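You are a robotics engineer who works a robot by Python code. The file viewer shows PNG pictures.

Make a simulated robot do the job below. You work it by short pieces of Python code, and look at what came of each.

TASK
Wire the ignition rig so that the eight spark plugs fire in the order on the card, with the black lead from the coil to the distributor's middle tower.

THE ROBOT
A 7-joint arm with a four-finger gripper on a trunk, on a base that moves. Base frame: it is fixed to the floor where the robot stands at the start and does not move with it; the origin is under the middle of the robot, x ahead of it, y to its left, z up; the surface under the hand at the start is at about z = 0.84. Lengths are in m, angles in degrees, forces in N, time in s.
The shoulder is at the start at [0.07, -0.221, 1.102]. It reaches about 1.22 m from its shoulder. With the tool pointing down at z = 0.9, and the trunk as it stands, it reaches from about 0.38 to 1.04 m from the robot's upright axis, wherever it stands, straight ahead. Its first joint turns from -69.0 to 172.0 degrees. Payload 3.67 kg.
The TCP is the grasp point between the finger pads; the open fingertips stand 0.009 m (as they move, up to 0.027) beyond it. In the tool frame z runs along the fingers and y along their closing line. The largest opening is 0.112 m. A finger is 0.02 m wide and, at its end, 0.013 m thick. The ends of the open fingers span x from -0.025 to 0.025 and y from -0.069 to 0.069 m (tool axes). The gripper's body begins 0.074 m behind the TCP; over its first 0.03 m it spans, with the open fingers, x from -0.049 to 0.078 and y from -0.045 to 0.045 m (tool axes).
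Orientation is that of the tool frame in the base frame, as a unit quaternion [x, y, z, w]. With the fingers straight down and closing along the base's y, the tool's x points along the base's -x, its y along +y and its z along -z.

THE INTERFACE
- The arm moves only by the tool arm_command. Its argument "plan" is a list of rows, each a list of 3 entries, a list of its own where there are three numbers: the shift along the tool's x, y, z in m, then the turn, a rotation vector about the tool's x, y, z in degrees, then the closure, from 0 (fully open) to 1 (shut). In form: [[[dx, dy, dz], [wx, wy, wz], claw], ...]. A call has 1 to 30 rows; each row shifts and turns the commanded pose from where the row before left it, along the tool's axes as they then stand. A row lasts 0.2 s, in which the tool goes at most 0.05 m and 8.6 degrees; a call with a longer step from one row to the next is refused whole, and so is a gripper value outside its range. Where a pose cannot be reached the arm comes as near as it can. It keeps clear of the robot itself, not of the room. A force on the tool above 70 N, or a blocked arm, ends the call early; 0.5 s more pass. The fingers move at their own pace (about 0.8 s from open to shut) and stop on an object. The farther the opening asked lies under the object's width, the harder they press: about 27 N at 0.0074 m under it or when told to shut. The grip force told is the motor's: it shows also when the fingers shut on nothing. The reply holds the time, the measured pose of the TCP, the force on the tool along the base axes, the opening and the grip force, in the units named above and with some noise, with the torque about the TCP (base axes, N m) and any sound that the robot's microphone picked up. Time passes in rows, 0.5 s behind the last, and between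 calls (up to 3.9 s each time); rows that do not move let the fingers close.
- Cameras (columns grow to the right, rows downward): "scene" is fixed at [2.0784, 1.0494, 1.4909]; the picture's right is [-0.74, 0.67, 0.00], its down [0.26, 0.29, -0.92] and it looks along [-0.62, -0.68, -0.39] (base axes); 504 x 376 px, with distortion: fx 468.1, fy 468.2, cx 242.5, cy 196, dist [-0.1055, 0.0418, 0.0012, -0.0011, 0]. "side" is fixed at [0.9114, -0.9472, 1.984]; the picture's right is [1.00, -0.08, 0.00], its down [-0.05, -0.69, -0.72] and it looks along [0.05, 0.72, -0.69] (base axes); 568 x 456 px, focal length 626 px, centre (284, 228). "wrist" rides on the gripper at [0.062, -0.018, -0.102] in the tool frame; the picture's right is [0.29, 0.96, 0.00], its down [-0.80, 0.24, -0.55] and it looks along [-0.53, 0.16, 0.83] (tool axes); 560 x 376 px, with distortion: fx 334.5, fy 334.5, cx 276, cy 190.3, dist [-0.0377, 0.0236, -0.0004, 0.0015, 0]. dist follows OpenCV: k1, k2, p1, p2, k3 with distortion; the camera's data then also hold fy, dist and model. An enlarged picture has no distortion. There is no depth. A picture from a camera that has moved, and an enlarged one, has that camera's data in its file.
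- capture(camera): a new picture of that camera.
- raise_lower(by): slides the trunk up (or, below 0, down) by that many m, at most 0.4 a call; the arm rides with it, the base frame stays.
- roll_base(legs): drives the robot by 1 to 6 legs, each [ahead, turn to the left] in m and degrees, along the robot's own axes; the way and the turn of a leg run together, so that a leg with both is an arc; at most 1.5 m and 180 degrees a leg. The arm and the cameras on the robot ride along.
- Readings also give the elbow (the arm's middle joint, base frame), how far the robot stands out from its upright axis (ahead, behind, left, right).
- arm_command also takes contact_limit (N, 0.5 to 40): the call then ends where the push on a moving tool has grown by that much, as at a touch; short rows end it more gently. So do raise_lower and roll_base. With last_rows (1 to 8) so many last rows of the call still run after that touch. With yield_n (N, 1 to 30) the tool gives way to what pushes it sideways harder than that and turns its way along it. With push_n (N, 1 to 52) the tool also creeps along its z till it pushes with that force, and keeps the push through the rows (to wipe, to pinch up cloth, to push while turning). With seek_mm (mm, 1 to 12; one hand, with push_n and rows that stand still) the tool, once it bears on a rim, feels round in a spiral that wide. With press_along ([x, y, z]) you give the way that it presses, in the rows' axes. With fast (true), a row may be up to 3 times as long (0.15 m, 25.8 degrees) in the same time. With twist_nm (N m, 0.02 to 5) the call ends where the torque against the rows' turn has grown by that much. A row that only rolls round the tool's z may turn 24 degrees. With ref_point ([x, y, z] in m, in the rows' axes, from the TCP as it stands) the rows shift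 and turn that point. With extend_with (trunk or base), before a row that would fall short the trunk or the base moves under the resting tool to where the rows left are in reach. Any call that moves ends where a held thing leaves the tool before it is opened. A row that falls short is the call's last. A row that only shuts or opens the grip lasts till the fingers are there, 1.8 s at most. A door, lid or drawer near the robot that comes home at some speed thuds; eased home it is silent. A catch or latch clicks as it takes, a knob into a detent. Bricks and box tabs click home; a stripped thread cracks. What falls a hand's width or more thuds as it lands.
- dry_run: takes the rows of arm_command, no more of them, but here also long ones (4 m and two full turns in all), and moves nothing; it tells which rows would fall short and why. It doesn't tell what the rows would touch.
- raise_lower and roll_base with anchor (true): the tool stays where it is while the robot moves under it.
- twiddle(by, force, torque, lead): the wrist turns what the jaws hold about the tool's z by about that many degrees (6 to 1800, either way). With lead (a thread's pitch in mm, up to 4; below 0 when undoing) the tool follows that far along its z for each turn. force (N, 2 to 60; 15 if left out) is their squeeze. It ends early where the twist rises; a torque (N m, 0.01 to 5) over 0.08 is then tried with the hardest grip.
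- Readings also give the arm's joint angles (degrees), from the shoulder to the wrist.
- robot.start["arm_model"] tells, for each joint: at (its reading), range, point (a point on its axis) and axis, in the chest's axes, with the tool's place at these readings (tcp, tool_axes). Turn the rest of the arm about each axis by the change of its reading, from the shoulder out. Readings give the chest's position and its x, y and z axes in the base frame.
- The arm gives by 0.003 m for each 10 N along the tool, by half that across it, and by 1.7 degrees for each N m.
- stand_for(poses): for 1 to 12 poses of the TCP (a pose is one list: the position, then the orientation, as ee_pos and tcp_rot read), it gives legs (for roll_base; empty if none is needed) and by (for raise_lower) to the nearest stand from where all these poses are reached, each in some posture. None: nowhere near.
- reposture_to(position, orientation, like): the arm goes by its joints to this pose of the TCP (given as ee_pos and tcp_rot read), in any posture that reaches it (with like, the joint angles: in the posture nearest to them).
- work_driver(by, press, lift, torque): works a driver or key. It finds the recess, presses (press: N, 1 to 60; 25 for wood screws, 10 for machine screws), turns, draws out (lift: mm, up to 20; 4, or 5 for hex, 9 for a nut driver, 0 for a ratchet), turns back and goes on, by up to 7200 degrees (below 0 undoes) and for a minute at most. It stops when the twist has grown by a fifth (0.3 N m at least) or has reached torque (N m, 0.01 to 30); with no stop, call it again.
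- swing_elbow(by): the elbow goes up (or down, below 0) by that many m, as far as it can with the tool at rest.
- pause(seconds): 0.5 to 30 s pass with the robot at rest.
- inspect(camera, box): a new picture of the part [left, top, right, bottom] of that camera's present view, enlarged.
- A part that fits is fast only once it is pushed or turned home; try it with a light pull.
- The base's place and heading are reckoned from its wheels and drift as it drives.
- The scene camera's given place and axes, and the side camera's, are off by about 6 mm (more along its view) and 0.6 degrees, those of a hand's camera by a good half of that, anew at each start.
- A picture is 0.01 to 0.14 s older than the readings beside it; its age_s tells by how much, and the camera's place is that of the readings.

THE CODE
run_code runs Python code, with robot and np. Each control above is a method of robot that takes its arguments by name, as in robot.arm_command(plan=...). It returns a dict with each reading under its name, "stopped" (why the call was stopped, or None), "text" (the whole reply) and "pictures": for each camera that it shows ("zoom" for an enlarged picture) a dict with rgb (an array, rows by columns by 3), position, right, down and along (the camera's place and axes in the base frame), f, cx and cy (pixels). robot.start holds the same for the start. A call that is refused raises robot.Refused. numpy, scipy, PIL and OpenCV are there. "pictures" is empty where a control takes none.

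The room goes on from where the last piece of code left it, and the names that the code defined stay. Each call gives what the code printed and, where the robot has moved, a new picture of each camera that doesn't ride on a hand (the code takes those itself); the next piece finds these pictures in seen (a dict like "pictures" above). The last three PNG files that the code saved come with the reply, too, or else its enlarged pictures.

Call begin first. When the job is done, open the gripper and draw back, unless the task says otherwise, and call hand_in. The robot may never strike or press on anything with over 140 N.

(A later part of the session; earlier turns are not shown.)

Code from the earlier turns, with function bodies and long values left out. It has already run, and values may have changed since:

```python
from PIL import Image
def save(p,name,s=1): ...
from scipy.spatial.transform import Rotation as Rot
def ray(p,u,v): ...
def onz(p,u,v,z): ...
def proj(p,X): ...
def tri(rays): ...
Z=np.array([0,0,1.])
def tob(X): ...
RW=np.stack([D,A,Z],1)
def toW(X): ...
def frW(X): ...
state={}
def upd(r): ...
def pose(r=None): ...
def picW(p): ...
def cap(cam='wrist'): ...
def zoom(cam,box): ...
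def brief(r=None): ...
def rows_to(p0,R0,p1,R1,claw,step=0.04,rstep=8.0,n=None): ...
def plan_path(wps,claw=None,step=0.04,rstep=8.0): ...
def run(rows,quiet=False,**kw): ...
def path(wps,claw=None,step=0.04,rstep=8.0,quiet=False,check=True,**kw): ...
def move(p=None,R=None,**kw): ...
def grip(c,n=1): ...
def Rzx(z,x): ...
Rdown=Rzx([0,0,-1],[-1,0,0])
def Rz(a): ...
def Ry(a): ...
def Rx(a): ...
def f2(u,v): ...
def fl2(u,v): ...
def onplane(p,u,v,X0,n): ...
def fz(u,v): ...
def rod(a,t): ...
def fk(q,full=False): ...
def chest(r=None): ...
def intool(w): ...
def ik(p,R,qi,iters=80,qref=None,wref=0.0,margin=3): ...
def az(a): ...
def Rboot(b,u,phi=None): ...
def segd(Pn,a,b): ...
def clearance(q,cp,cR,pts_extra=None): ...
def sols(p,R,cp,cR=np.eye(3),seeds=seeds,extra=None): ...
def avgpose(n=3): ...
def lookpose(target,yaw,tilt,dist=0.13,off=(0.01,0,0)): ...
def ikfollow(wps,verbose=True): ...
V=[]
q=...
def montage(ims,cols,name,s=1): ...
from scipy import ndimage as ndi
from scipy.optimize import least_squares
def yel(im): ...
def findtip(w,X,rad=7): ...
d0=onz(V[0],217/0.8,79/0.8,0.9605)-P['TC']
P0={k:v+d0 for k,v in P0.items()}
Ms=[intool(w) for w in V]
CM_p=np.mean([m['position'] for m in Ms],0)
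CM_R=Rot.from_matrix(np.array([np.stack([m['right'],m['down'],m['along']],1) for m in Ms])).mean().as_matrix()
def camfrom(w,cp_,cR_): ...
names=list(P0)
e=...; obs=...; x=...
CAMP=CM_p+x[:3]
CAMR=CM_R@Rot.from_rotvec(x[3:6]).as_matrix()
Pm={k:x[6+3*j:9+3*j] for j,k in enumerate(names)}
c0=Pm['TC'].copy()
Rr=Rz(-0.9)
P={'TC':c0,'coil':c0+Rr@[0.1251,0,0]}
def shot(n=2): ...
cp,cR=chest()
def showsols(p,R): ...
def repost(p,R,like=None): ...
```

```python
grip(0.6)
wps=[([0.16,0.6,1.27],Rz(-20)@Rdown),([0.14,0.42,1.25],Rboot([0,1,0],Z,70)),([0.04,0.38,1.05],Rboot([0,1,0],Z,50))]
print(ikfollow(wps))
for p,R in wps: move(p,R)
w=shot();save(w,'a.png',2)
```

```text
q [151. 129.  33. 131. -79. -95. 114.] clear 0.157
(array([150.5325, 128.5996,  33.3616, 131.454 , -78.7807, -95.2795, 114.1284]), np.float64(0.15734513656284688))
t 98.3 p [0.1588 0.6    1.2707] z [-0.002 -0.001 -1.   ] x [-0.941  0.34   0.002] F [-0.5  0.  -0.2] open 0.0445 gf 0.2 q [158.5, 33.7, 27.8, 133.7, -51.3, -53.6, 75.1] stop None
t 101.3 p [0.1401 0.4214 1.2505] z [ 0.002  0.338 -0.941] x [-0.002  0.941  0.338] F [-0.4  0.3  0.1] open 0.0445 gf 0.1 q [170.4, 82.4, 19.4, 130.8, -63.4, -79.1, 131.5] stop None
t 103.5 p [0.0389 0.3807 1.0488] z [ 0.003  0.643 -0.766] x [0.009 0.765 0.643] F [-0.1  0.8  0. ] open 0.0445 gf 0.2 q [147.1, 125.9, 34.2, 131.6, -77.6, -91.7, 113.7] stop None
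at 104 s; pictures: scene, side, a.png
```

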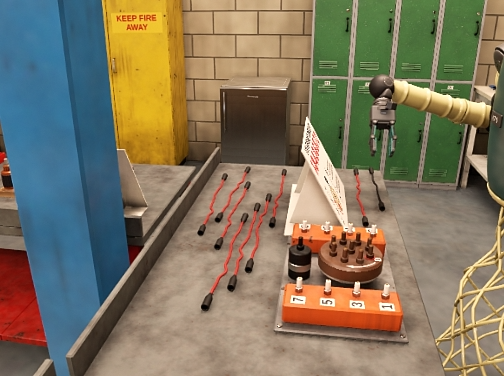

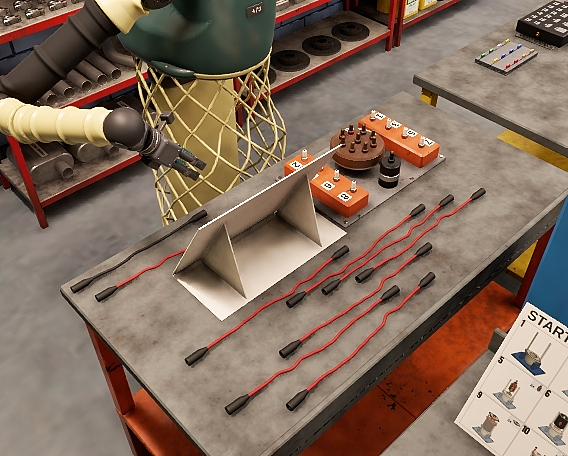

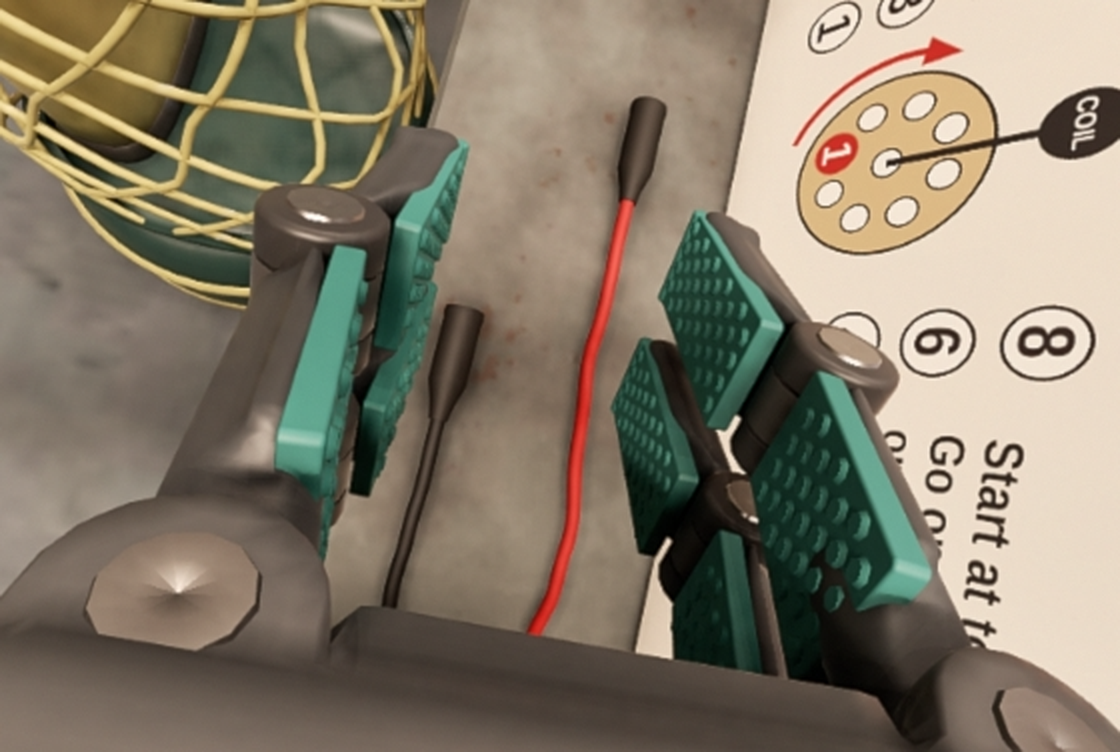

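```python
from PIL import ImageDraw
BR=0.0095;BL=0.055;BC=0.037;BT=0.0043
def brad(s): return np.where(s<=BC,BR,BR+(BT-BR)*(s-BC)/(BL-BC))
def sil(w,m,b,ss=np.r_[np.linspace(0.003,0.034,9),np.linspace(0.040,0.052,4)],rim=True):
    # returns 3D silhouette points and 3D outward offsets
    pts=[];nrm=[]
    for s in ss:
        c=m-b*s;v=w['position']-c;vp=v-b*(v@b);d=np.linalg.norm(vp);vp/=d;t=np.cross(b,vp);r=float(brad(s))
        k=0 if s<=BC else (BR-BT)/(BL-BC)
        ca=np.clip((r+k*(v@b))/d,-0.95,0.95);sa=np.sqrt(1-ca*ca)
        for sg in (1,-1):
            n=ca*vp+sg*sa*t;pts.append(c+r*n);nrm.append(n-k*b)
    if rim:
        v=w['position']-m;vp=v-b*(v@b);vp/=np.linalg.norm(vp);t=np.cross(b,vp);sg=1 if v@b<0 else -1
        for a in np.radians([-50,-35,-20,-7,7,20,35,50]):
            n=sg*np.cos(a)*vp+np.sin(a)*t;pts.append(m+(BR-0.0003)*n);nrm.append(b+0.3*n)
    return np.array(pts),np.array(nrm)
def gray(w):
    if 'g' not in w: w['g']=ndi.gaussian_filter(np.log(w['rgb'].astype(float).max(2)+25),0.6)
    return w['g']
def fitboot(ws,m,b,ztab=None,rng_=(5,3,2,2),verbose=True,prior=None,ss=None,ymask=False):
    m=np.array(m,float);b=np.array(b,float);b/=np.linalg.norm(b)
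    kw={} if ss is None else dict(ss=ss)
    for rg in rng_:
        obs=[]
        for w in ws:
            pts,nr=sil(w,m,b,**kw);uv=proj(w,pts);n2=proj(w,pts+0.0005*nr)-uv
            # normals from the tangent
            ax=proj(w,[m,m-b*0.04]);ax=(ax[0]-ax[1]);ax/=np.linalg.norm(ax);pp=np.array([-ax[1],ax[0]])
            N=len(pts)-8
            for i in range(N): n2[i]=pp*np.sign(n2[i]@pp)
            for i in range(N,len(pts)): n2[i]=ax
            n2/=np.linalg.norm(n2,axis=1)[:,None]
            k=w['f']/334.5
            ts=np.arange(-rg*k-1,rg*k+1.01,0.25);g=gray(w);ok=[];tg=[]
            for i in range(len(pts)):
                xy=uv[i]+ts[:,None]*n2[i]
                if xy.min()<1 or xy[:,0].max()>g.shape[1]-2 or xy[:,1].max()>g.shape[0]-2: continue
                pr=ndi.map_coordinates(g,[xy[:,1],xy[:,0]],order=1);dg=pr[8:]-pr[:-8];j=dg.argmax()
                if dg[j]<0.12 or j==0 or j==len(dg)-1: continue
                ok.append(i);tg.append(uv[i]+ts[j+4]*n2[i])
            if ok: obs.append((w,np.array(ok),np.array(tg),n2[ok]))
        e1=np.cross(b,[0.3,0.5,0.81]);e1/=np.linalg.norm(e1);e2=np.cross(b,e1)
        def un(x):
            bb=b+x[3]*e1*20+x[4]*e2*20;return m+x[:3],bb/np.linalg.norm(bb)
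        def res(x):
            mm,bb=un(x);o=[]
            for w,ok,tg,n2 in obs: o.append(((proj(w,sil(w,mm,bb,**kw)[0][ok])-tg)*n2).sum(1)*334.5/w['f'])
            o.append(x/0.01)
            if ztab is not None: o.append(np.array([(mm[2]-ztab)/0.0001,bb[2]/0.005]))
            if prior is not None: o.append(prior(mm,bb))
            return np.concatenate(o)
        s=least_squares(res,np.zeros(5),loss='soft_l1',f_scale=0.5,x_scale=0.001);m,b=un(s.x)
    n=sum(len(o[1]) for o in obs)
    if verbose: print('boot m',m,'b',b,'n',[len(o[1]) for o in obs],'med res',np.median(np.abs(s.fun[:n])).round(2))
    return m,b
def overlay(w,boots=(),pts=(),s=2,box=None,name=None,lines=()):
    im=Image.fromarray(w['rgb'].astype(np.uint8));ox=oy=0
    if box is not None: box=[int(v) for v in box];im=im.crop(box);ox,oy=box[:2]
    im=im.resize((int(im.width*s),int(im.height*s)),Image.LANCZOS);d=ImageDraw.Draw(im)
    T=lambda uv:((uv[0]-ox+.5)*s-.5,(uv[1]-oy+.5)*s-.5)
    for m,b in boots:
        for uv in proj(w,sil(w,np.array(m),np.array(b))[0]):
            x_,y_=T(uv);d.ellipse([x_-1,y_-1,x_+1,y_+1],fill=(0,255,255))
    for X in pts:
        x_,y_=T(proj(w,X)[0]);d.line([x_-5,y_,x_+5,y_],fill=(255,0,255));d.line([x_,y_-5,x_,y_+5],fill=(255,0,255))
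    for L in lines: d.line([T(uv) for uv in proj(w,L)],fill=(255,255,0))
    if name: im.save(name)
    return np.array(im)
def around(w,X,h=60):
    u,v=proj(w,X)[0];return [u-h,v-h,u+h,v+h]
ZB=0.8485
def clickboot(w,um,uc,z=None):
    z=ZB if z is None else z
    m=onz(w,*f2(*um),z);c=onz(w,*f2(*uc),z);print('len',np.linalg.norm(m-c));b=(m-c)/np.linalg.norm(m-c);return m,b
w1=w
m,b=clickboot(w,(464,310),(439,420));m,b=fitboot([w],m,b,ZB)
mr,br=clickboot(w,(649,104),(628,202));mr,br=fitboot([w],mr,br,ZB)
move([0.03,0.35,0.93],Rboot(b,Z))
w=shot();fitboot([w],m,b,ZB);fitboot([w1,w],m,b)
overlay(w,[(m,b),(mr,br)],name='a.png');print(toW(state['r']['elbow']))
```

```text
len 0.05417920005191277
boot m [0.0243 0.4244 0.8485] b [0.0128 0.9999 0.0001] n [34] med res 0.27
len 0.05537974314721006
boot m [0.0924 0.5537 0.8485] b [0.0103 0.9999 0.0001] n [34] med res 0.26
t 105.6 p [0.0305 0.3517 0.9304] z [ 0.008  0.87  -0.493] x [0.001 0.493 0.87 ] F [-0.8 -0.  -0.2] open 0.0445 gf 0.0 q [143.6, 130.5, 25.2, 114.7, -65.7, -85.6, 90.1] stop None
boot m [0.0239 0.4257 0.8485] b [0.014  0.9999 0.0003] n [34] med res 0.42
boot m [0.0239 0.4259 0.8504] b [0.0016 0.979  0.2038] n [34, 34] med res 0.25
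[-0.4493  0.1597  1.0798]
at 107 s; pictures: scene, side, a.png
```

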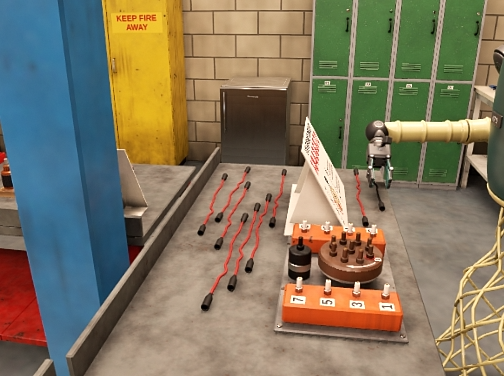

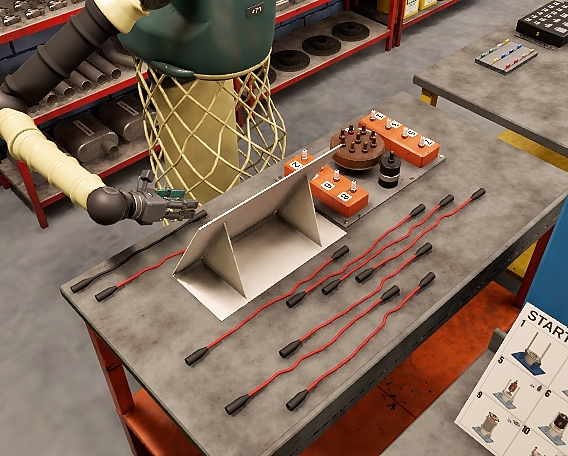

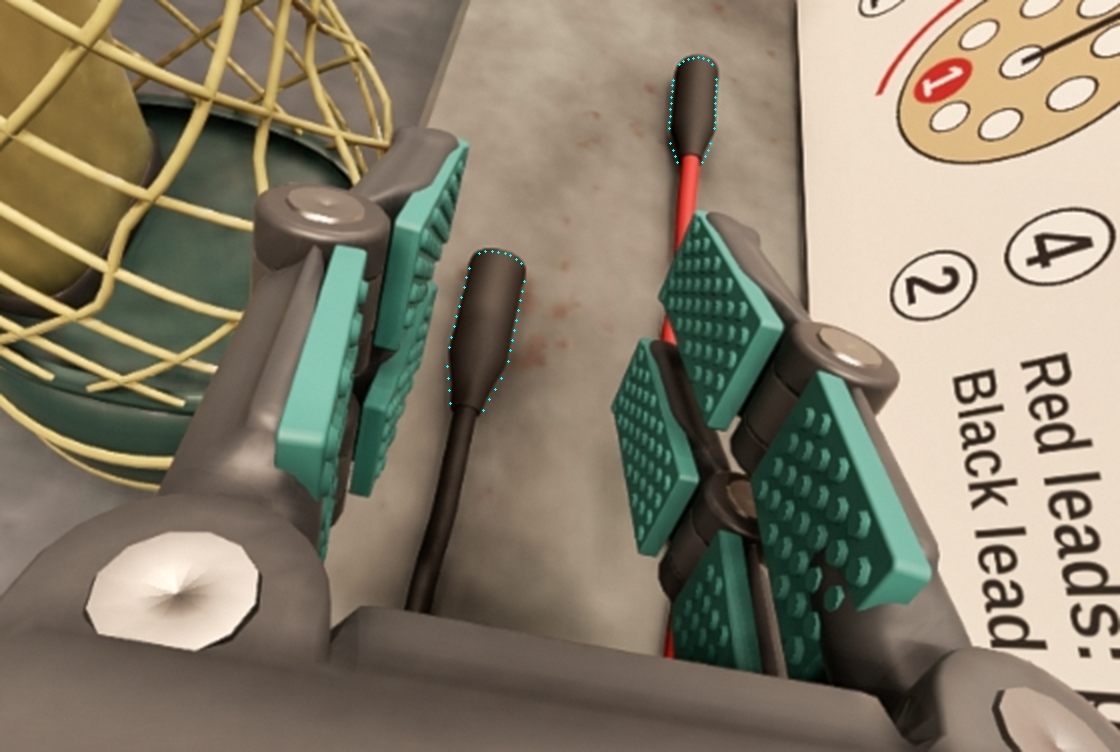

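```python
m,b=fitboot([w],m,b,ZB)
r=upd(robot.swing_elbow(by=0.25));brief();print(toW(r['elbow']))
CA=np.array([-0.025,0,0.027])
def pickpose(m,b,sf=0.025,gap=0.0015,phi=None,u=Z):
    R=Rboot(b,u,phi);u=np.array(u,float);u=u-b*(u@b);u/=np.linalg.norm(u)
    return m-b*sf-u*(BR-gap)-R@CA,R
grip(0.68)
p,R=pickpose(m,b)
move(p+[0,0,0.02],R)
w=shot();m2,b2=fitboot([w],m,b,ZB);overlay(w,[(m2,b2)],name='a.png')
p,R=pickpose(m2,b2);print(p)
move(p+[0,0,0.006],R)
r=move(p+[0,0,-0.006],R,step=0.002,contact_limit=3);print(r['text'])
pp,RR=avgpose();print('corner',pp+RR@CA,state['F'])
```

```text
boot m [0.0239 0.4257 0.8485] b [0.014  0.9999 0.0003] n [34] med res 0.42
t 109.8 p [0.0309 0.3515 0.9305] z [ 0.011  0.867 -0.499] x [0.001 0.499 0.867] F [-0.7 -0.5 -0.2] open 0.0445 gf 0.0 q [95.6, 99.4, 44.8, 114.9, -35.6, -56.2, 65.5] stop None
[-0.3411  0.0464  1.3272]
t 111.3 p [0.0236 0.3894 0.896 ] z [ 0.012  0.868 -0.496] x [0.013 0.495 0.869] F [-0.2 -0.4  0.5] open 0.0354 gf 0.0 q [94.4, 94.5, 39.1, 116.0, -31.7, -48.4, 60.9] stop None
boot m [0.0244 0.4261 0.8485] b [0.0142 0.9999 0.0005] n [34] med res 0.25
[0.0239 0.3902 0.8756]
t 112.9 p [0.0243 0.3895 0.8823] z [ 0.015  0.867 -0.499] x [0.003 0.499 0.867] F [-0.   0.1 -0.4] open 0.0354 gf 0.1 q [94.0, 92.9, 37.5, 115.1, -29.7, -46.7, 57.8] stop None
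t 114.5 p [0.0231 0.3891 0.8754] z [ 0.009  0.867 -0.499] x [0.006 0.499 0.867] F [-0.6 -0.3  2.9] open 0.0354 gf 0.2 q [93.7, 91.9, 36.7, 114.5, -28.6, -46.4, 56.5] stop stopped in row 6: the force on the tool changed by as much as was asked; the commanded pose now lies on the row's line, as far along as the tool got
t: 114.5
ee_pos: [0.7696, 0.3059, 0.8754]
tcp_rot: [0.818, 0.283, 0.473, -0.164]
ft_force: [-0.6, 0.3, 2.9]
wrist_torque: [-0.01, -0.02, -0.04]
opening: 0.0354
grip_force: 0.2
joint angles: [93.7, 91.9, 36.7, 114.5, -28.6, -46.4, 56.5]
elbow: [0.3126, 0.327, 1.3299]
joints allow a turn about the tool's z of: [110.0, -230.0]
trunk travel left (down, up): [-0.807, 0.033]
robot x, y, heading: [0.8438, 0.8447, -51.6]
stands out: [0.445, 0.28, 0.3, 0.821]
chest position: [0.8458, 0.844, 1.3589]
chest axes: [[0.6204, -0.7843, -0.0001], [0.7843, 0.6204, 0.0007], [-0.0005, -0.0005, 1.0]]
stopped in row 6: the force on the tool changed by as much as was asked; the commanded pose now lies on the row's line, as far along as the tool got
corner [0.0232 0.4    0.8403] [-0.2937 -0.7905  2.0667]
at 116 s; pictures: scene, side, a.png
```

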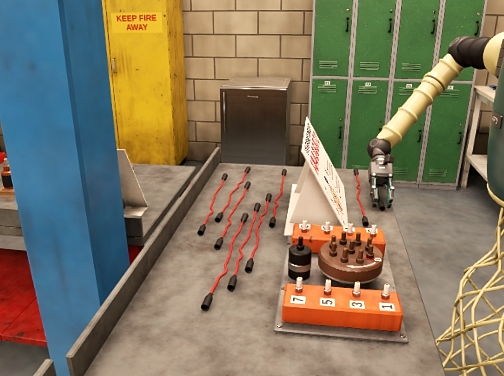

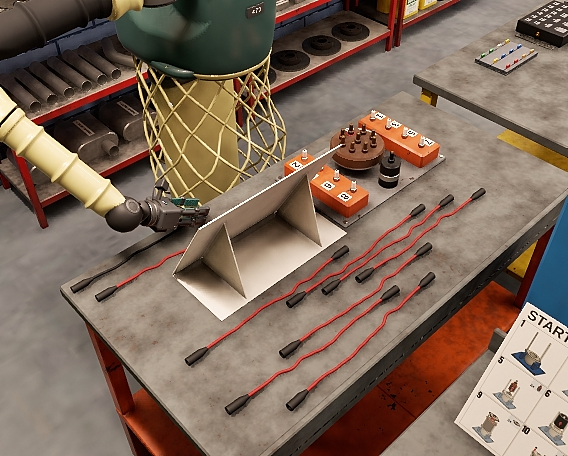

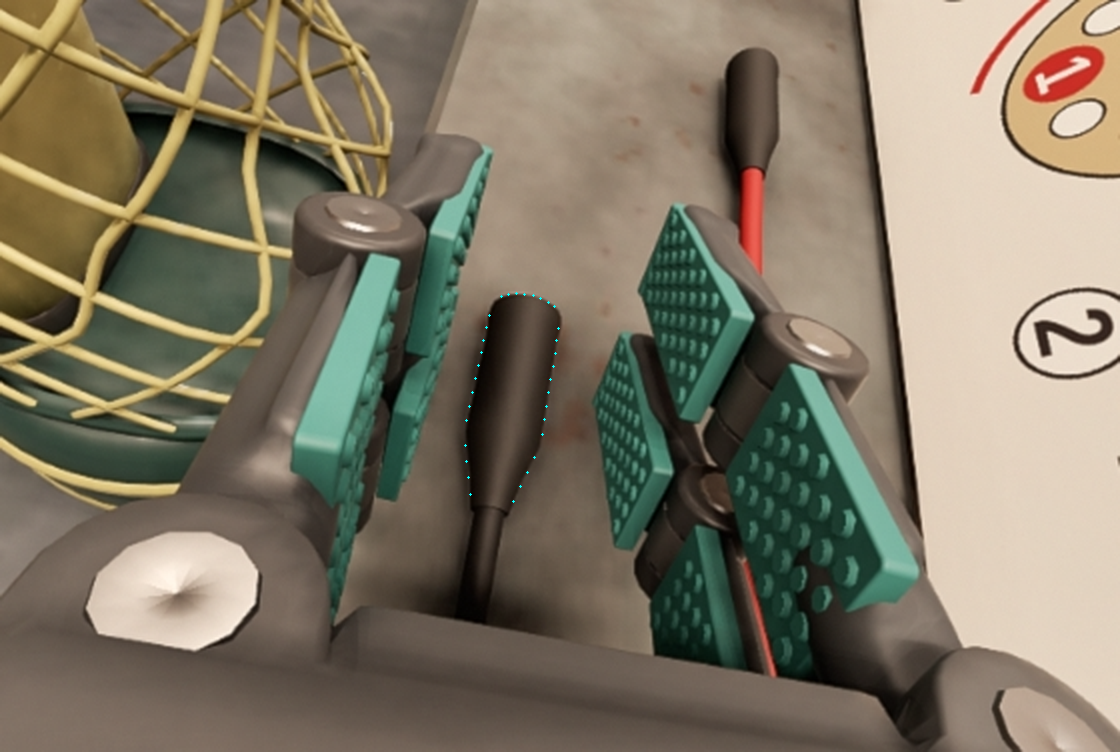

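```python
def shift(dp,**kw):
    p,R=pose();return run(rows_to(p,R,p+np.array(dp,float),R,kw.pop('claw',state['claw']),kw.pop('step',0.04)),**kw)
shift([0,0,0.0013])
w0=shot();m0,b0=fitboot([w0],m2,b2,0.8495)
grip(1.0,2);brief()
w1=shot();m1,b1=fitboot([w1],m0,b0,0.8495)
GM=w1['tR'].T@(m1-w1['tp']);GB=w1['tR'].T@b1;print(GM,GB)
shift([0,0,0.06],step=0.02)
w=shot();print(state['F'])
montage([overlay(w1,[(m1,b1)],box=[180,80,380,330],s=3),overlay(w,[(w['tp']+w['tR']@GM,w['tR']@GB)],box=[180,80,380,330],s=3)],2,'a.png')
save(zoom('side',[50,140,250,320]),'b.png',1.5)
```

```text
t 116.4 p [0.0231 0.3893 0.8759] z [ 0.009  0.867 -0.499] x [0.006 0.499 0.867] F [ 0.4 -0.7  1.1] open 0.0354 gf 0.0 q [93.8, 92.0, 36.8, 114.6, -28.8, -46.4, 56.7] stop None
boot m [0.024  0.4255 0.8495] b [0.0148 0.9999 0.0009] n [34] med res 0.5
t 118.2 p [0.0229 0.3891 0.8755] z [ 0.009  0.867 -0.499] x [0.006 0.499 0.867] F [-0.6 -0.1  0.6] open 0.0183 gf 26.7 q [93.8, 92.0, 36.8, 114.5, -28.8, -46.5, 56.8] stop None
boot m [0.022  0.4245 0.8495] b [-0.0147  0.9999  0.0001] n [23] med res 0.3
[-0.0049 -0.0014  0.0435] [ 0.4986 -0.0258  0.8665]
t 120.6 p [0.023  0.39   0.9359] z [ 0.01   0.867 -0.498] x [0.008 0.498 0.867] F [ 1.  -0.7 -0.2] open 0.0183 gf 26.6 q [95.7, 99.2, 43.9, 119.5, -37.5, -52.0, 68.7] stop None
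[-0.6564 -0.1778 -0.15  ]
at 122 s; pictures: scene, side, a.png, b.png
```

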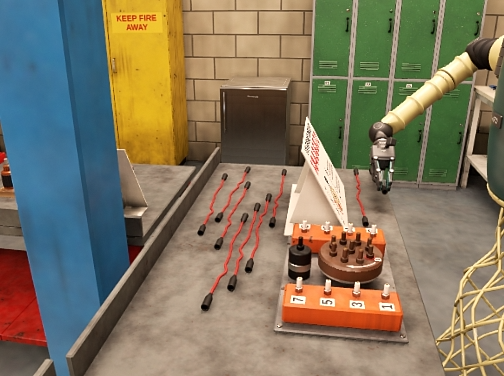

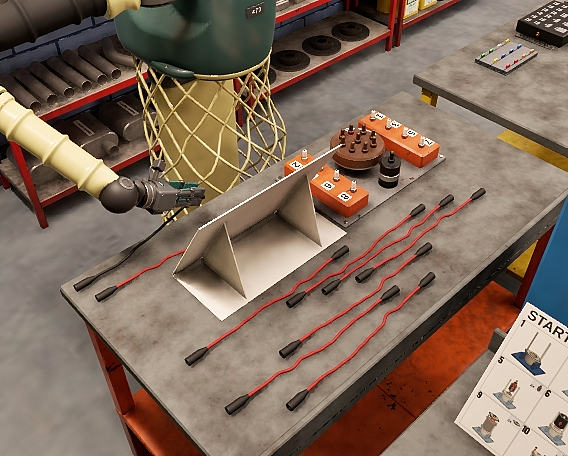

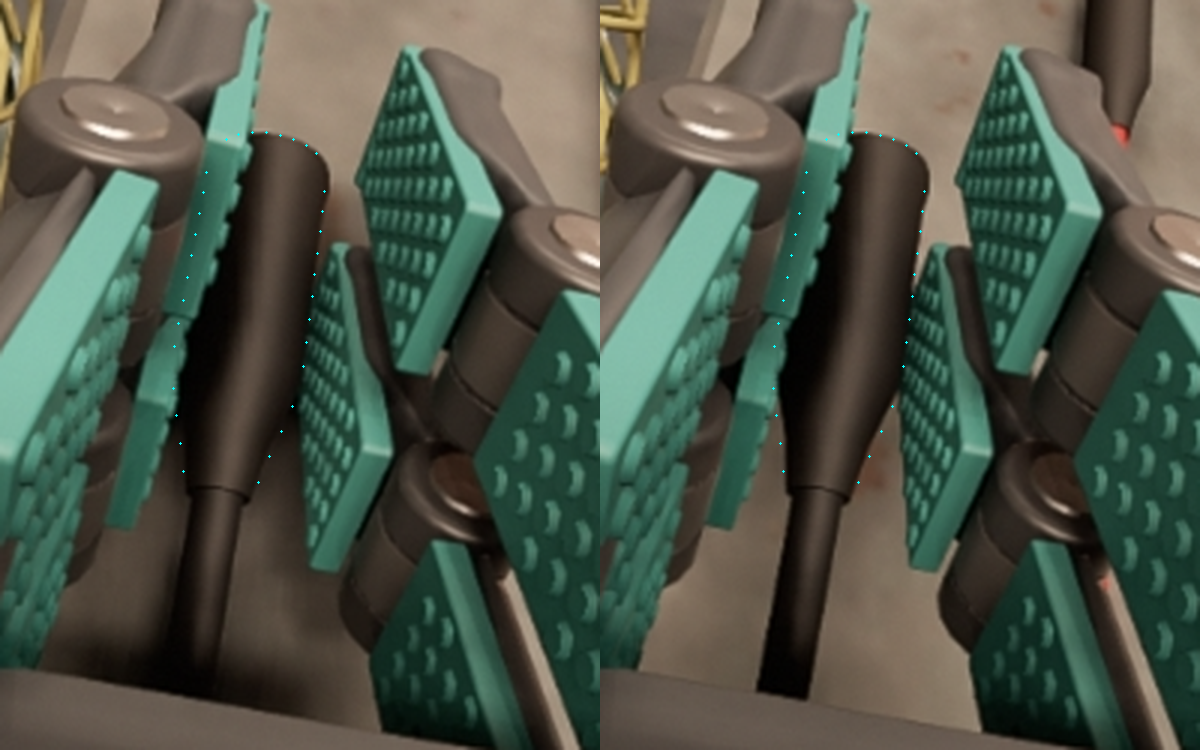

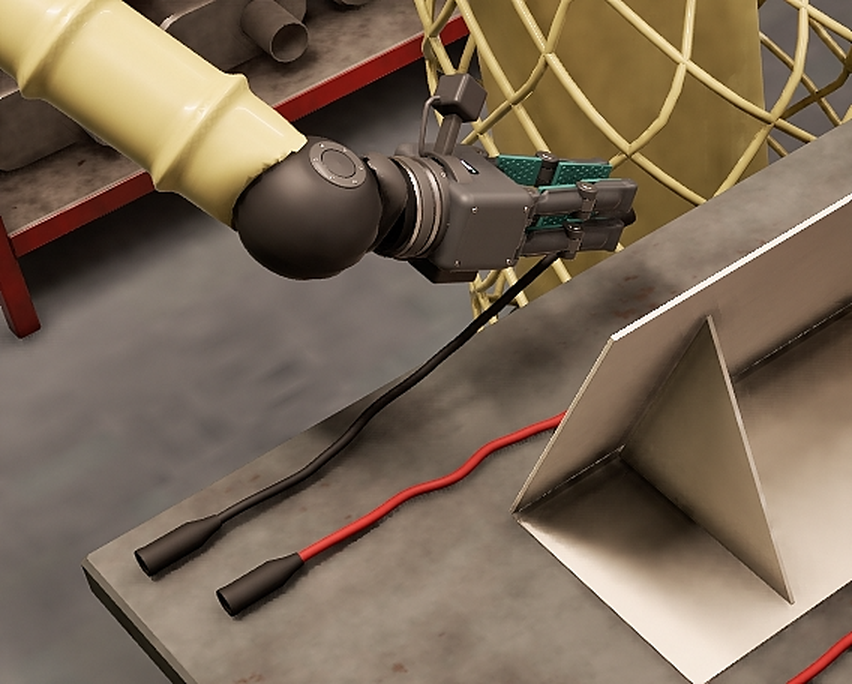

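```python
move([0.04,0.33,1.08],Rboot([0,1,0],Z),step=0.025)
move([0.06,0.33,1.22],Rboot([0,1,0],Z),step=0.025)
avgpose(2)
save(zoom('side',[0,60,280,290]),'a.png',1.5)
save(zoom('scene',[270,40,450,230]),'b.png',1.5)
```

```text
t 123.5 p [0.0404 0.3301 1.0812] z [ 0.003  0.866 -0.5  ] x [0.    0.5   0.866] F [-0.7  0.6  0. ] open 0.0183 gf 26.9 q [98.5, 108.8, 62.9, 120.8, -39.7, -70.7, 83.8] stop None
t 125.4 p [0.0605 0.3293 1.2194] z [ 0.003  0.865 -0.502] x [0.001 0.502 0.865] F [-0.5  0.2  0.2] open 0.0183 gf 27.2 q [102.7, 108.9, 77.0, 122.5, -35.0, -78.9, 98.2] stop None
at 127 s; pictures: scene, side, a.png, b.png
```

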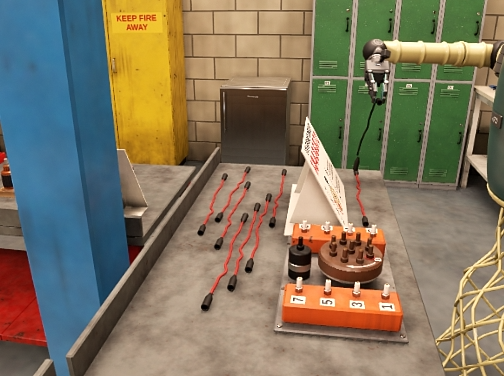

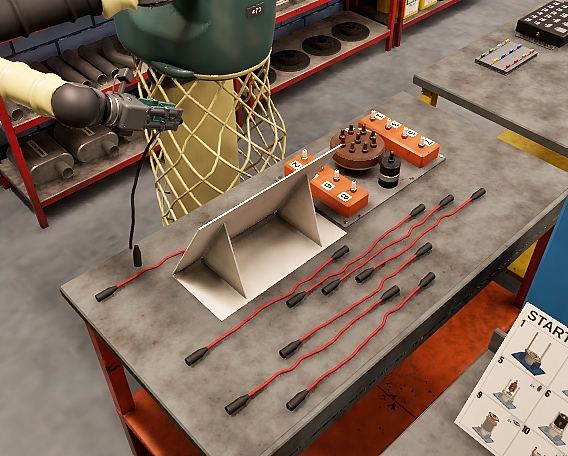

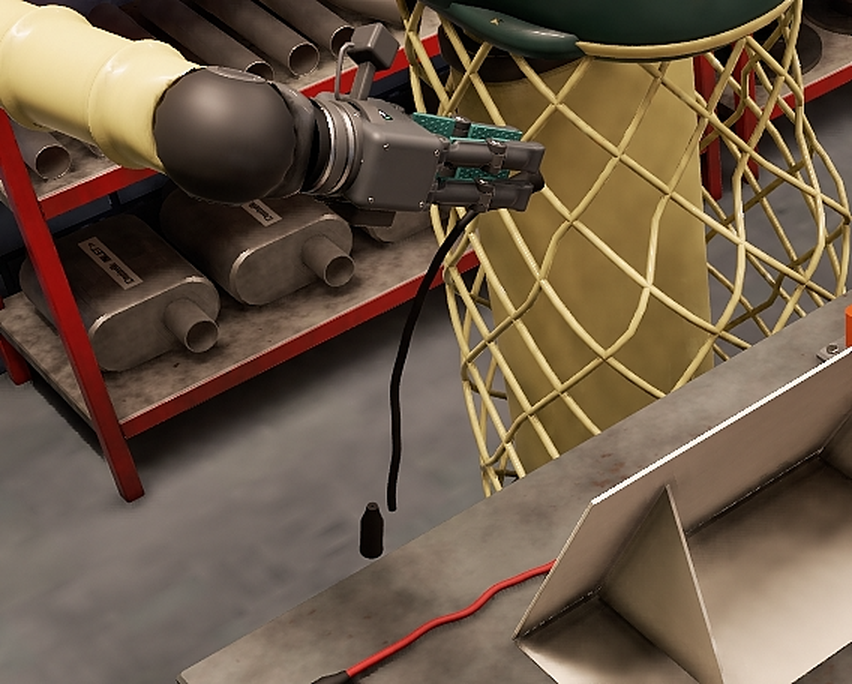

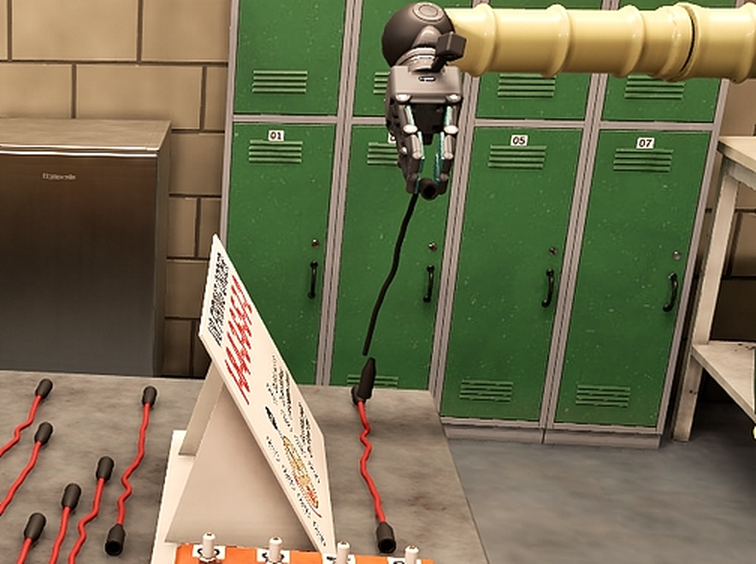

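```python
robot.pause(seconds=4)
ims=[]
for i in range(3):
    ims.append(zoom('side',[70,90,220,290]));robot.pause(seconds=0.7)
ims.append(zoom('side',[70,90,220,290]))
montage([i['rgb'][:,130:440] for i in ims],4,'a.png')
```

```text
at 137 s; pictures: scene, side, a.png
```

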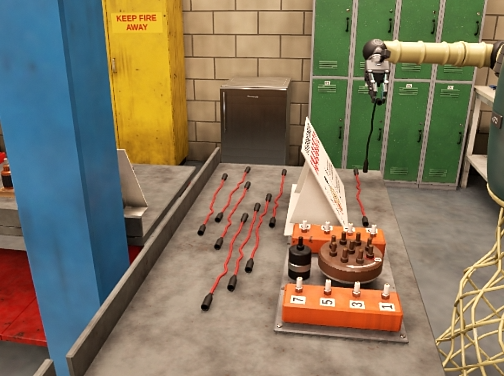

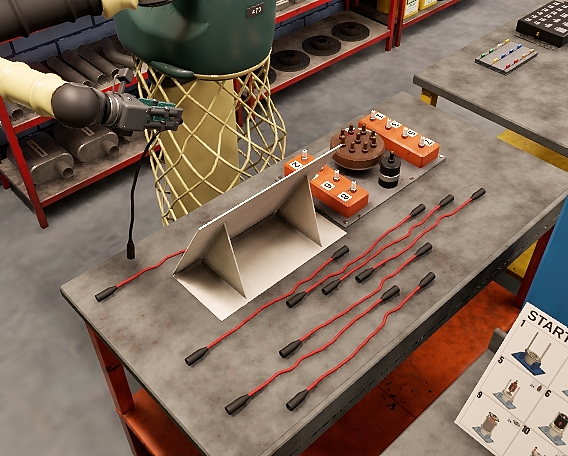

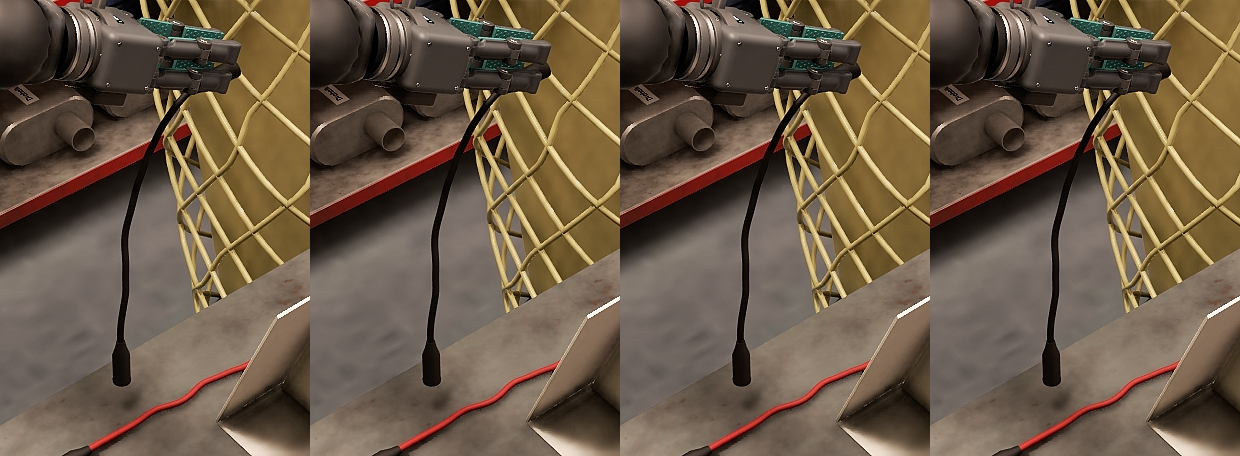

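```python
GM=np.array([-0.0049,0,0.0435]);GB=np.array([0.5,0,0.866])
def mp(mouth,R): return (np.array(mouth,float)-R@GM,R)
wps=[([0.12,0.42,1.28],Rboot([0,1,-1],[0,1,1])),([0.15,0.62,1.26],Rboot(-Z,az(110))),([0.16,0.85,1.24],Rboot(-Z,az(170)))]
print(ikfollow(wps))
for p,R in wps: move(p,R,step=0.02,rstep=5)
robot.pause(seconds=3)
w=shot();save(overlay(w,[(w['tp']+w['tR']@GM,w['tR']@GB)]),'a.png',0.7)
```

```text
q [ 106.   20.   87.  134. -102.  -98.  123.] clear 0.153
(array([ 106.3004,   19.9916,   86.8432,  134.402 , -102.3932,  -97.6359,  122.7857]), np.float64(0.15316270570576257))
t 139.5 p [0.1194 0.42   1.2795] z [ 0.001  0.258 -0.966] x [0.001 0.966 0.258] F [ 0.1  0.4 -0.5] open 0.0183 gf 27.2 q [106.7, 86.9, 91.8, 132.9, -66.3, -91.7, 138.4] stop None
t 142.4 p [0.1489 0.6199 1.2611] z [ 0.168 -0.463 -0.87 ] x [-0.298  0.817 -0.493] F [ 1.1 -0.7 -0.2] open 0.018 gf 27.1 q [125.4, 38.3, 67.5, 137.1, -80.0, -99.3, 160.3] stop None
t 145.7 p [0.1595 0.8519 1.2378] z [ 0.493 -0.091 -0.865] x [-0.853  0.146 -0.501] F [ 0.  -0.4 -0.8] open 0.018 gf 26.6 q [121.9, 17.1, 73.5, 134.1, -97.2, -81.7, 125.3] stop None
at 150 s; pictures: scene, side, a.png
```

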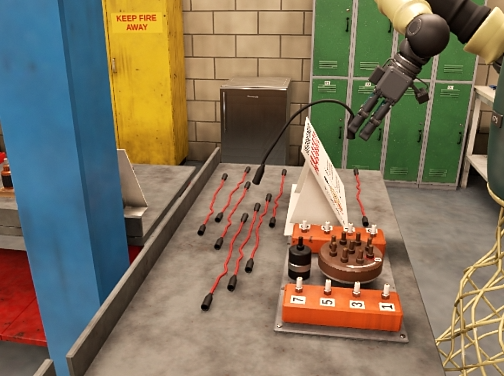

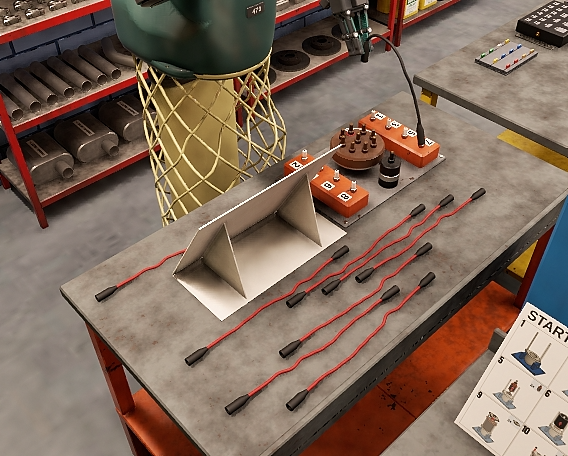

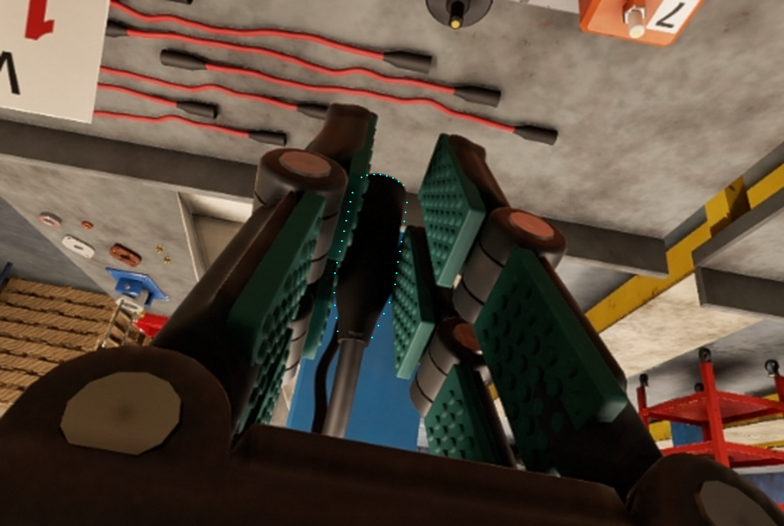

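```python
zs=zoom('side',[290,100,430,200]);zc=zoom('scene',[280,205,400,305])
def findtip2(w,uv,rad):
    u,v=int(round(uv[0])),int(round(uv[1]));H,W_=w['rgb'].shape[:2];m=rad+5
    if not(m<=u<W_-m and m<=v<H-m): return None
    Y=ndi.gaussian_filter(yel(w['rgb'][v-m:v+m+1,u-m:u+m+1]),1.2);inner=Y[5:-5,5:-5];j=np.unravel_index(inner.argmax(),inner.shape)
    if inner.max()<12: return None
    lab,n=ndi.label(Y>0.6*inner.max());yy,xx=np.nonzero(lab==lab[j[0]+5,j[1]+5]);return np.array([xx.mean()+u-m,yy.mean()+v-m])
overlay(zs,pts=list(P.values()),name='a.png');overlay(zc,pts=list(P.values()),name='b.png')
```

```text
at 151 s; pictures: a.png, b.png
```

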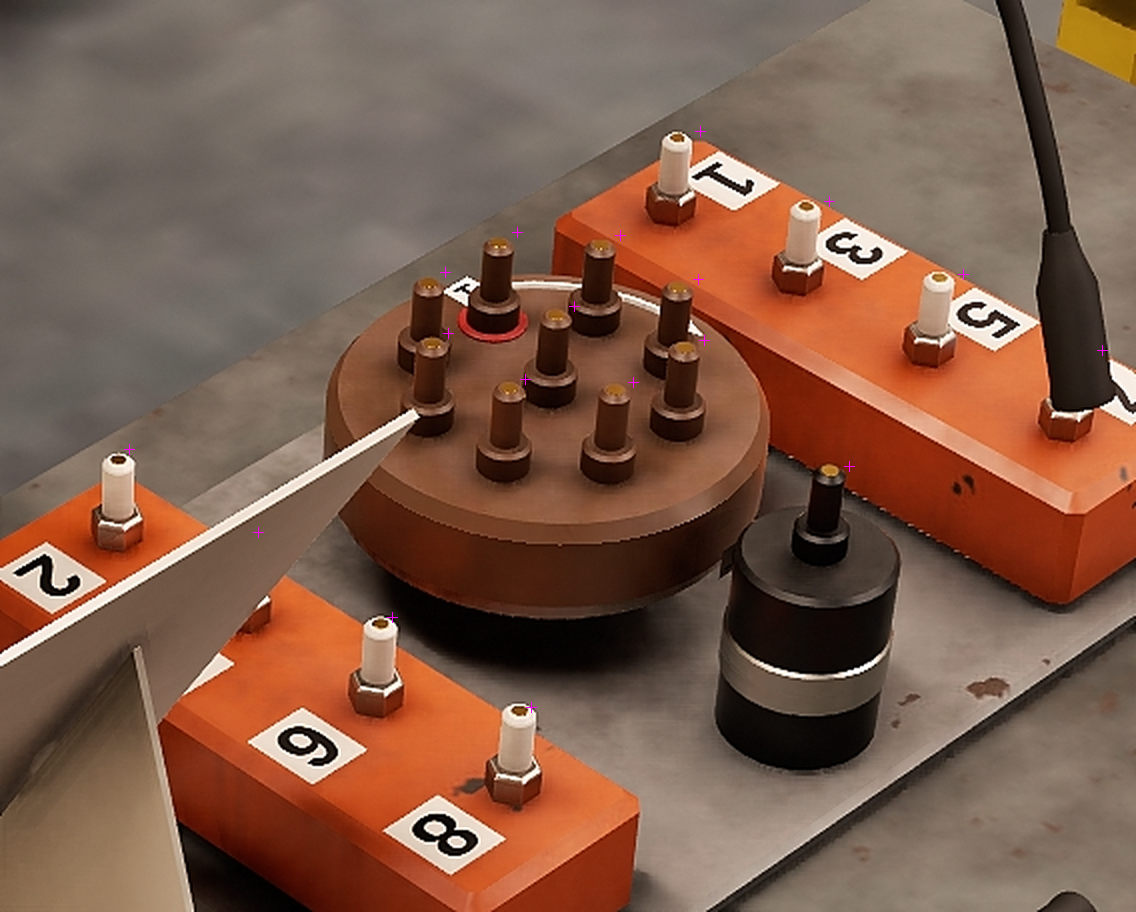

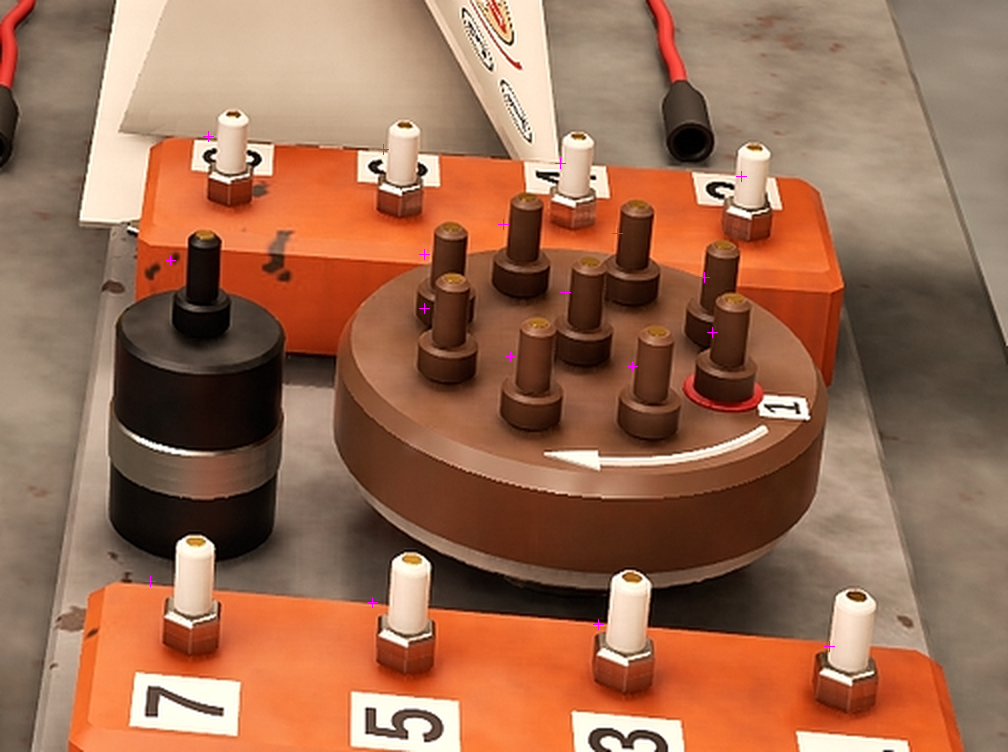

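```python
sa={'T1':(497,245),'T2':(600,246),'T3':(677,288),'T4':(684,348),'T5':(615,390),'T6':(509,389),'T7':(431,344),'T8':(428,286),'TC':(555,316),'coil':(829,470),'P1':(677,138),'P3':(806,206),'P5':(939,277),'P2':(118,459),'P6':(380,622),'P8':(520,711)}
ca={'T1':(733,300),'T2':(656,332),'T3':(538,324),'T4':(452,280),'T5':(451,228),'T6':(527,199),'T7':(637,206),'T8':(723,245),'TC':(589,263),'coil':(204,236),'P1':(856,595),'P3':(632,577),'P5':(412,559),'P7':(196,542),'P2':(754,148),'P4':(575,136),'P6':(404,125),'P8':(234,115)}
FIX={}
def applyfix(w,x):
    q=dict(w);q.pop('g',None);q['position']=w['position']+x[:3];Rr=Rot.from_rotvec(x[3:6]).as_matrix()
    for k in('right','down','along'): q[k]=Rr@w[k]
    return q
for cam,z_,aa,extra in (('side',zs,sa,[]),('scene',zc,ca,[(np.array([0.0924,0.5537,0.849]),(688,142))])):
    X=np.array([P[k] for k in aa]+[e[0] for e in extra]);U=np.array([f2(*v) for v in aa.values()]+[f2(*e[1]) for e in extra])
    f=lambda x:np.r_[(proj(applyfix(z_,x),X)-U).ravel()/0.7,x[:3]/0.015,x[3:]/0.015]
    s=least_squares(f,np.zeros(6),x_scale=0.01);FIX[cam]=s.x;e=proj(applyfix(z_,s.x),X)-U;print(cam,s.x,np.abs(e).mean(),e.round(1).T)
def zoomf(cam,box): return applyfix(zoom(cam,box),FIX[cam])
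def capf(cam): return applyfix(cap(cam),FIX[cam])
SIDE=capf('side');SCENE=capf('scene')
def zat(cam,X,h):
    base=SIDE if cam=='side' else SCENE;u,v=proj(base,X)[0];H,W_=base['rgb'].shape[:2]
    u=np.clip(u,h,W_-h);v=np.clip(v,h*H/W_,H-h*H/W_)
    return zoomf(cam,[u-h,v-h*H/W_,u+h,v+h*H/W_])
mt,e=tri([ray(SIDE,421,146),ray(SCENE,256,183)]);ct,e2=tri([ray(SIDE,419,127),ray(SCENE,263,164)]);print(mt,e,ct,e2)
a=zat('side',mt,45);c=zat('scene',mt,45);mt,bt=fitboot([a,c],mt,mt-ct,rng_=(2,1,0.5))
p,R=pose();print('held',p+R@GM)
a2=zat('side',p,45);c2=zat('scene',p,45)
hb=(p+R@GM,R@GB)
montage([overlay(a,[(mt,bt)],s=1)[:376,:504],overlay(c,[(mt,bt)],s=1),overlay(a2,[hb],s=1)[:376,:504],overlay(c2,[hb],s=1)],2,'a.png')
```

```text
side [ 0.0096 -0.015   0.0166 -0.0048  0.006  -0.0108] 0.47120443145596624 [[ 0.5  0.1  0.1  0.1 -0.3 -0.3  0.2  0.1  0.1  0.  -0.  -0.3 -0.3  0.4  0.1 -0.5]
 [-1.  -0.8 -0.5 -0.4 -0.2 -0.5 -0.3 -1.3 -0.5 -0.2  0.9  1.   0.8  1.4  1.5  0.2]]
scene [ 0.0214  0.0339  0.0091  0.0014 -0.0053 -0.0137] 0.5272334936245541 [[-0.1  0.2  0.   0.7 -0.  -0.2 -0.1 -0.3  0.   0.6 -0.8 -0.4  0.1  0.5 -0.8  0.9 -0.2 -0.5  0.3]
 [-1.  -0.3 -0.5 -0.8 -0.7 -1.1 -1.  -0.1 -0.7 -0.4  1.   0.9  1.   0.7  0.4  0.8  0.8  0.4  0.7]]
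[0.4119 0.8166 1.0722] [0.0018221035582145736, 0.0018221035582145417] [0.3961 0.8159 1.1224] [0.0032616901990497227, 0.0032616901990498103]
boot m [0.4168 0.8202 1.0811] b [ 0.3829 -0.061  -0.9218] n [34, 34] med res 0.1
held [0.1853 0.8464 1.2031]
at 151 s; pictures: a.png
```

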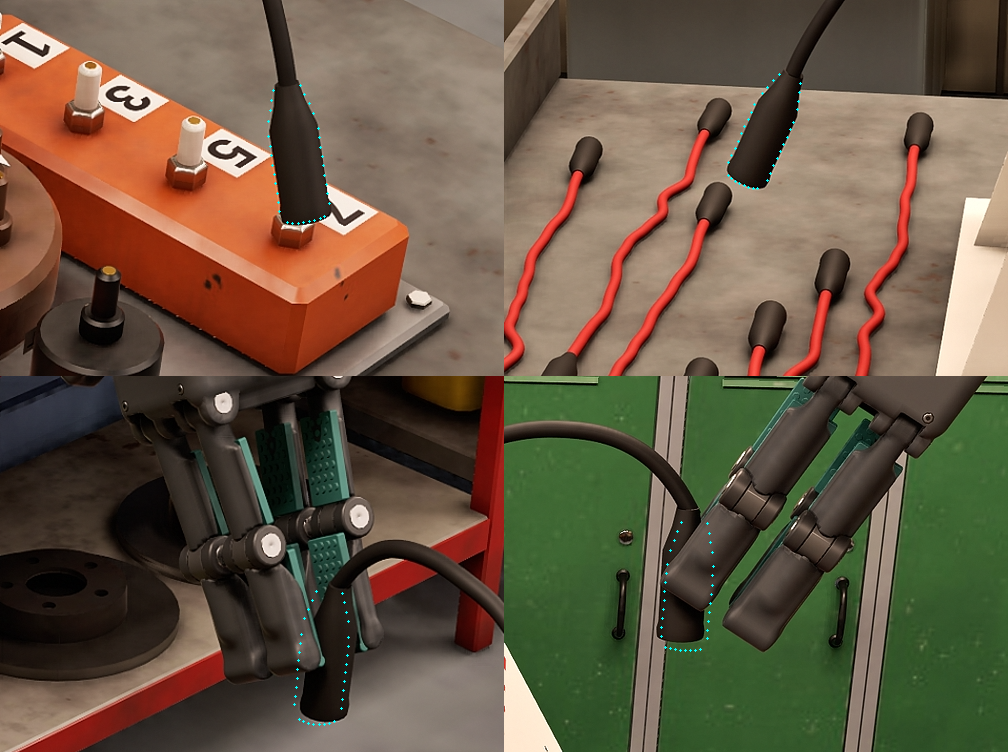

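```python
Rc=Rboot(-Z,az(-120))
wps=[mp([0.26,0.90,1.2],Rboot(-Z,az(-160))),mp(P['coil']+[0,0,0.16],Rc),mp(P['coil']+[0,0,0.02],Rc)]
print(ikfollow(wps))
for p,R in wps: move(p,R,step=0.015,rstep=4)
print(toW(state['r']['elbow']),clearance(np.array(state['r']['joint angles']),*chest()))
w=shot(3)
def held(w=None):
    p,R=(w['tp'],w['tR']) if w is not None else pose()
    return p+R@GM,R@GB
def postlines(X,h=0.022,r=0.0055):
    t=np.linspace(0,2*np.pi,25);c=np.stack([np.cos(t),np.sin(t),0*t],1)
    return [X+c*0.003,X+c*r-[0,0,0.002],X+c*r-[0,0,h]]
def tri3(X,w,boots,posts=(),name='a.png',h=22):
    a=zat('side',X,h);c=zat('scene',X,h*1.1);L=sum([postlines(p_) for p_ in posts],[])
    u,v=proj(w,X)[0]
    montage([overlay(w,boots,box=[u-67,v-62,u+67,v+63],s=3,lines=L)[:374,:400],overlay(a,boots,s=1,lines=L)[41:415,84:484],overlay(c,boots,s=1,lines=L)[:374,52:452]],3,name)
    return a,c
tri3(P['coil']+[0,0,0.01],w,[held(w)],[P['coil']]);print(held(w),state['F'])
```

```text
q [  99.   31.   61.  120. -118.  -40.   43.] clear 0.07
(array([  98.5347,   30.5416,   61.0591,  120.4346, -118.1574,  -40.4373,   42.5782]), np.float64(0.06960678386672096))
t 153.2 p [0.2363 0.8915 1.2355] z [ 0.471  0.176 -0.865] x [-0.813 -0.296 -0.502] F [ 1.   0.4 -0.7] open 0.018 gf 26.7 q [117.5, 22.3, 72.9, 127.8, -105.1, -67.0, 90.1] stop None
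t 155.9 p [0.2772 0.85   1.1527] z [ 0.255  0.434 -0.864] x [-0.432 -0.749 -0.503] F [-0.6  0.   0.1] open 0.018 gf 26.4 q [110.3, 33.0, 65.9, 123.8, -100.6, -44.2, 35.4] stop None
t 158.5 p [0.2778 0.8537 1.0151] z [ 0.252  0.429 -0.867] x [-0.433 -0.751 -0.498] F [-0.3  0.5 -1. ] open 0.018 gf 27.1 q [99.3, 30.5, 61.1, 120.8, -117.4, -40.7, 42.5] stop None
[0.1756 0.3223 1.412 ] 0.07164175012176821
(array([0.2909, 0.876 , 0.9796]), array([ 0.0004, -0.0057, -1.    ])) [ 0.2502  0.0982 -0.6333]
at 160 s; pictures: scene, side, a.png
```

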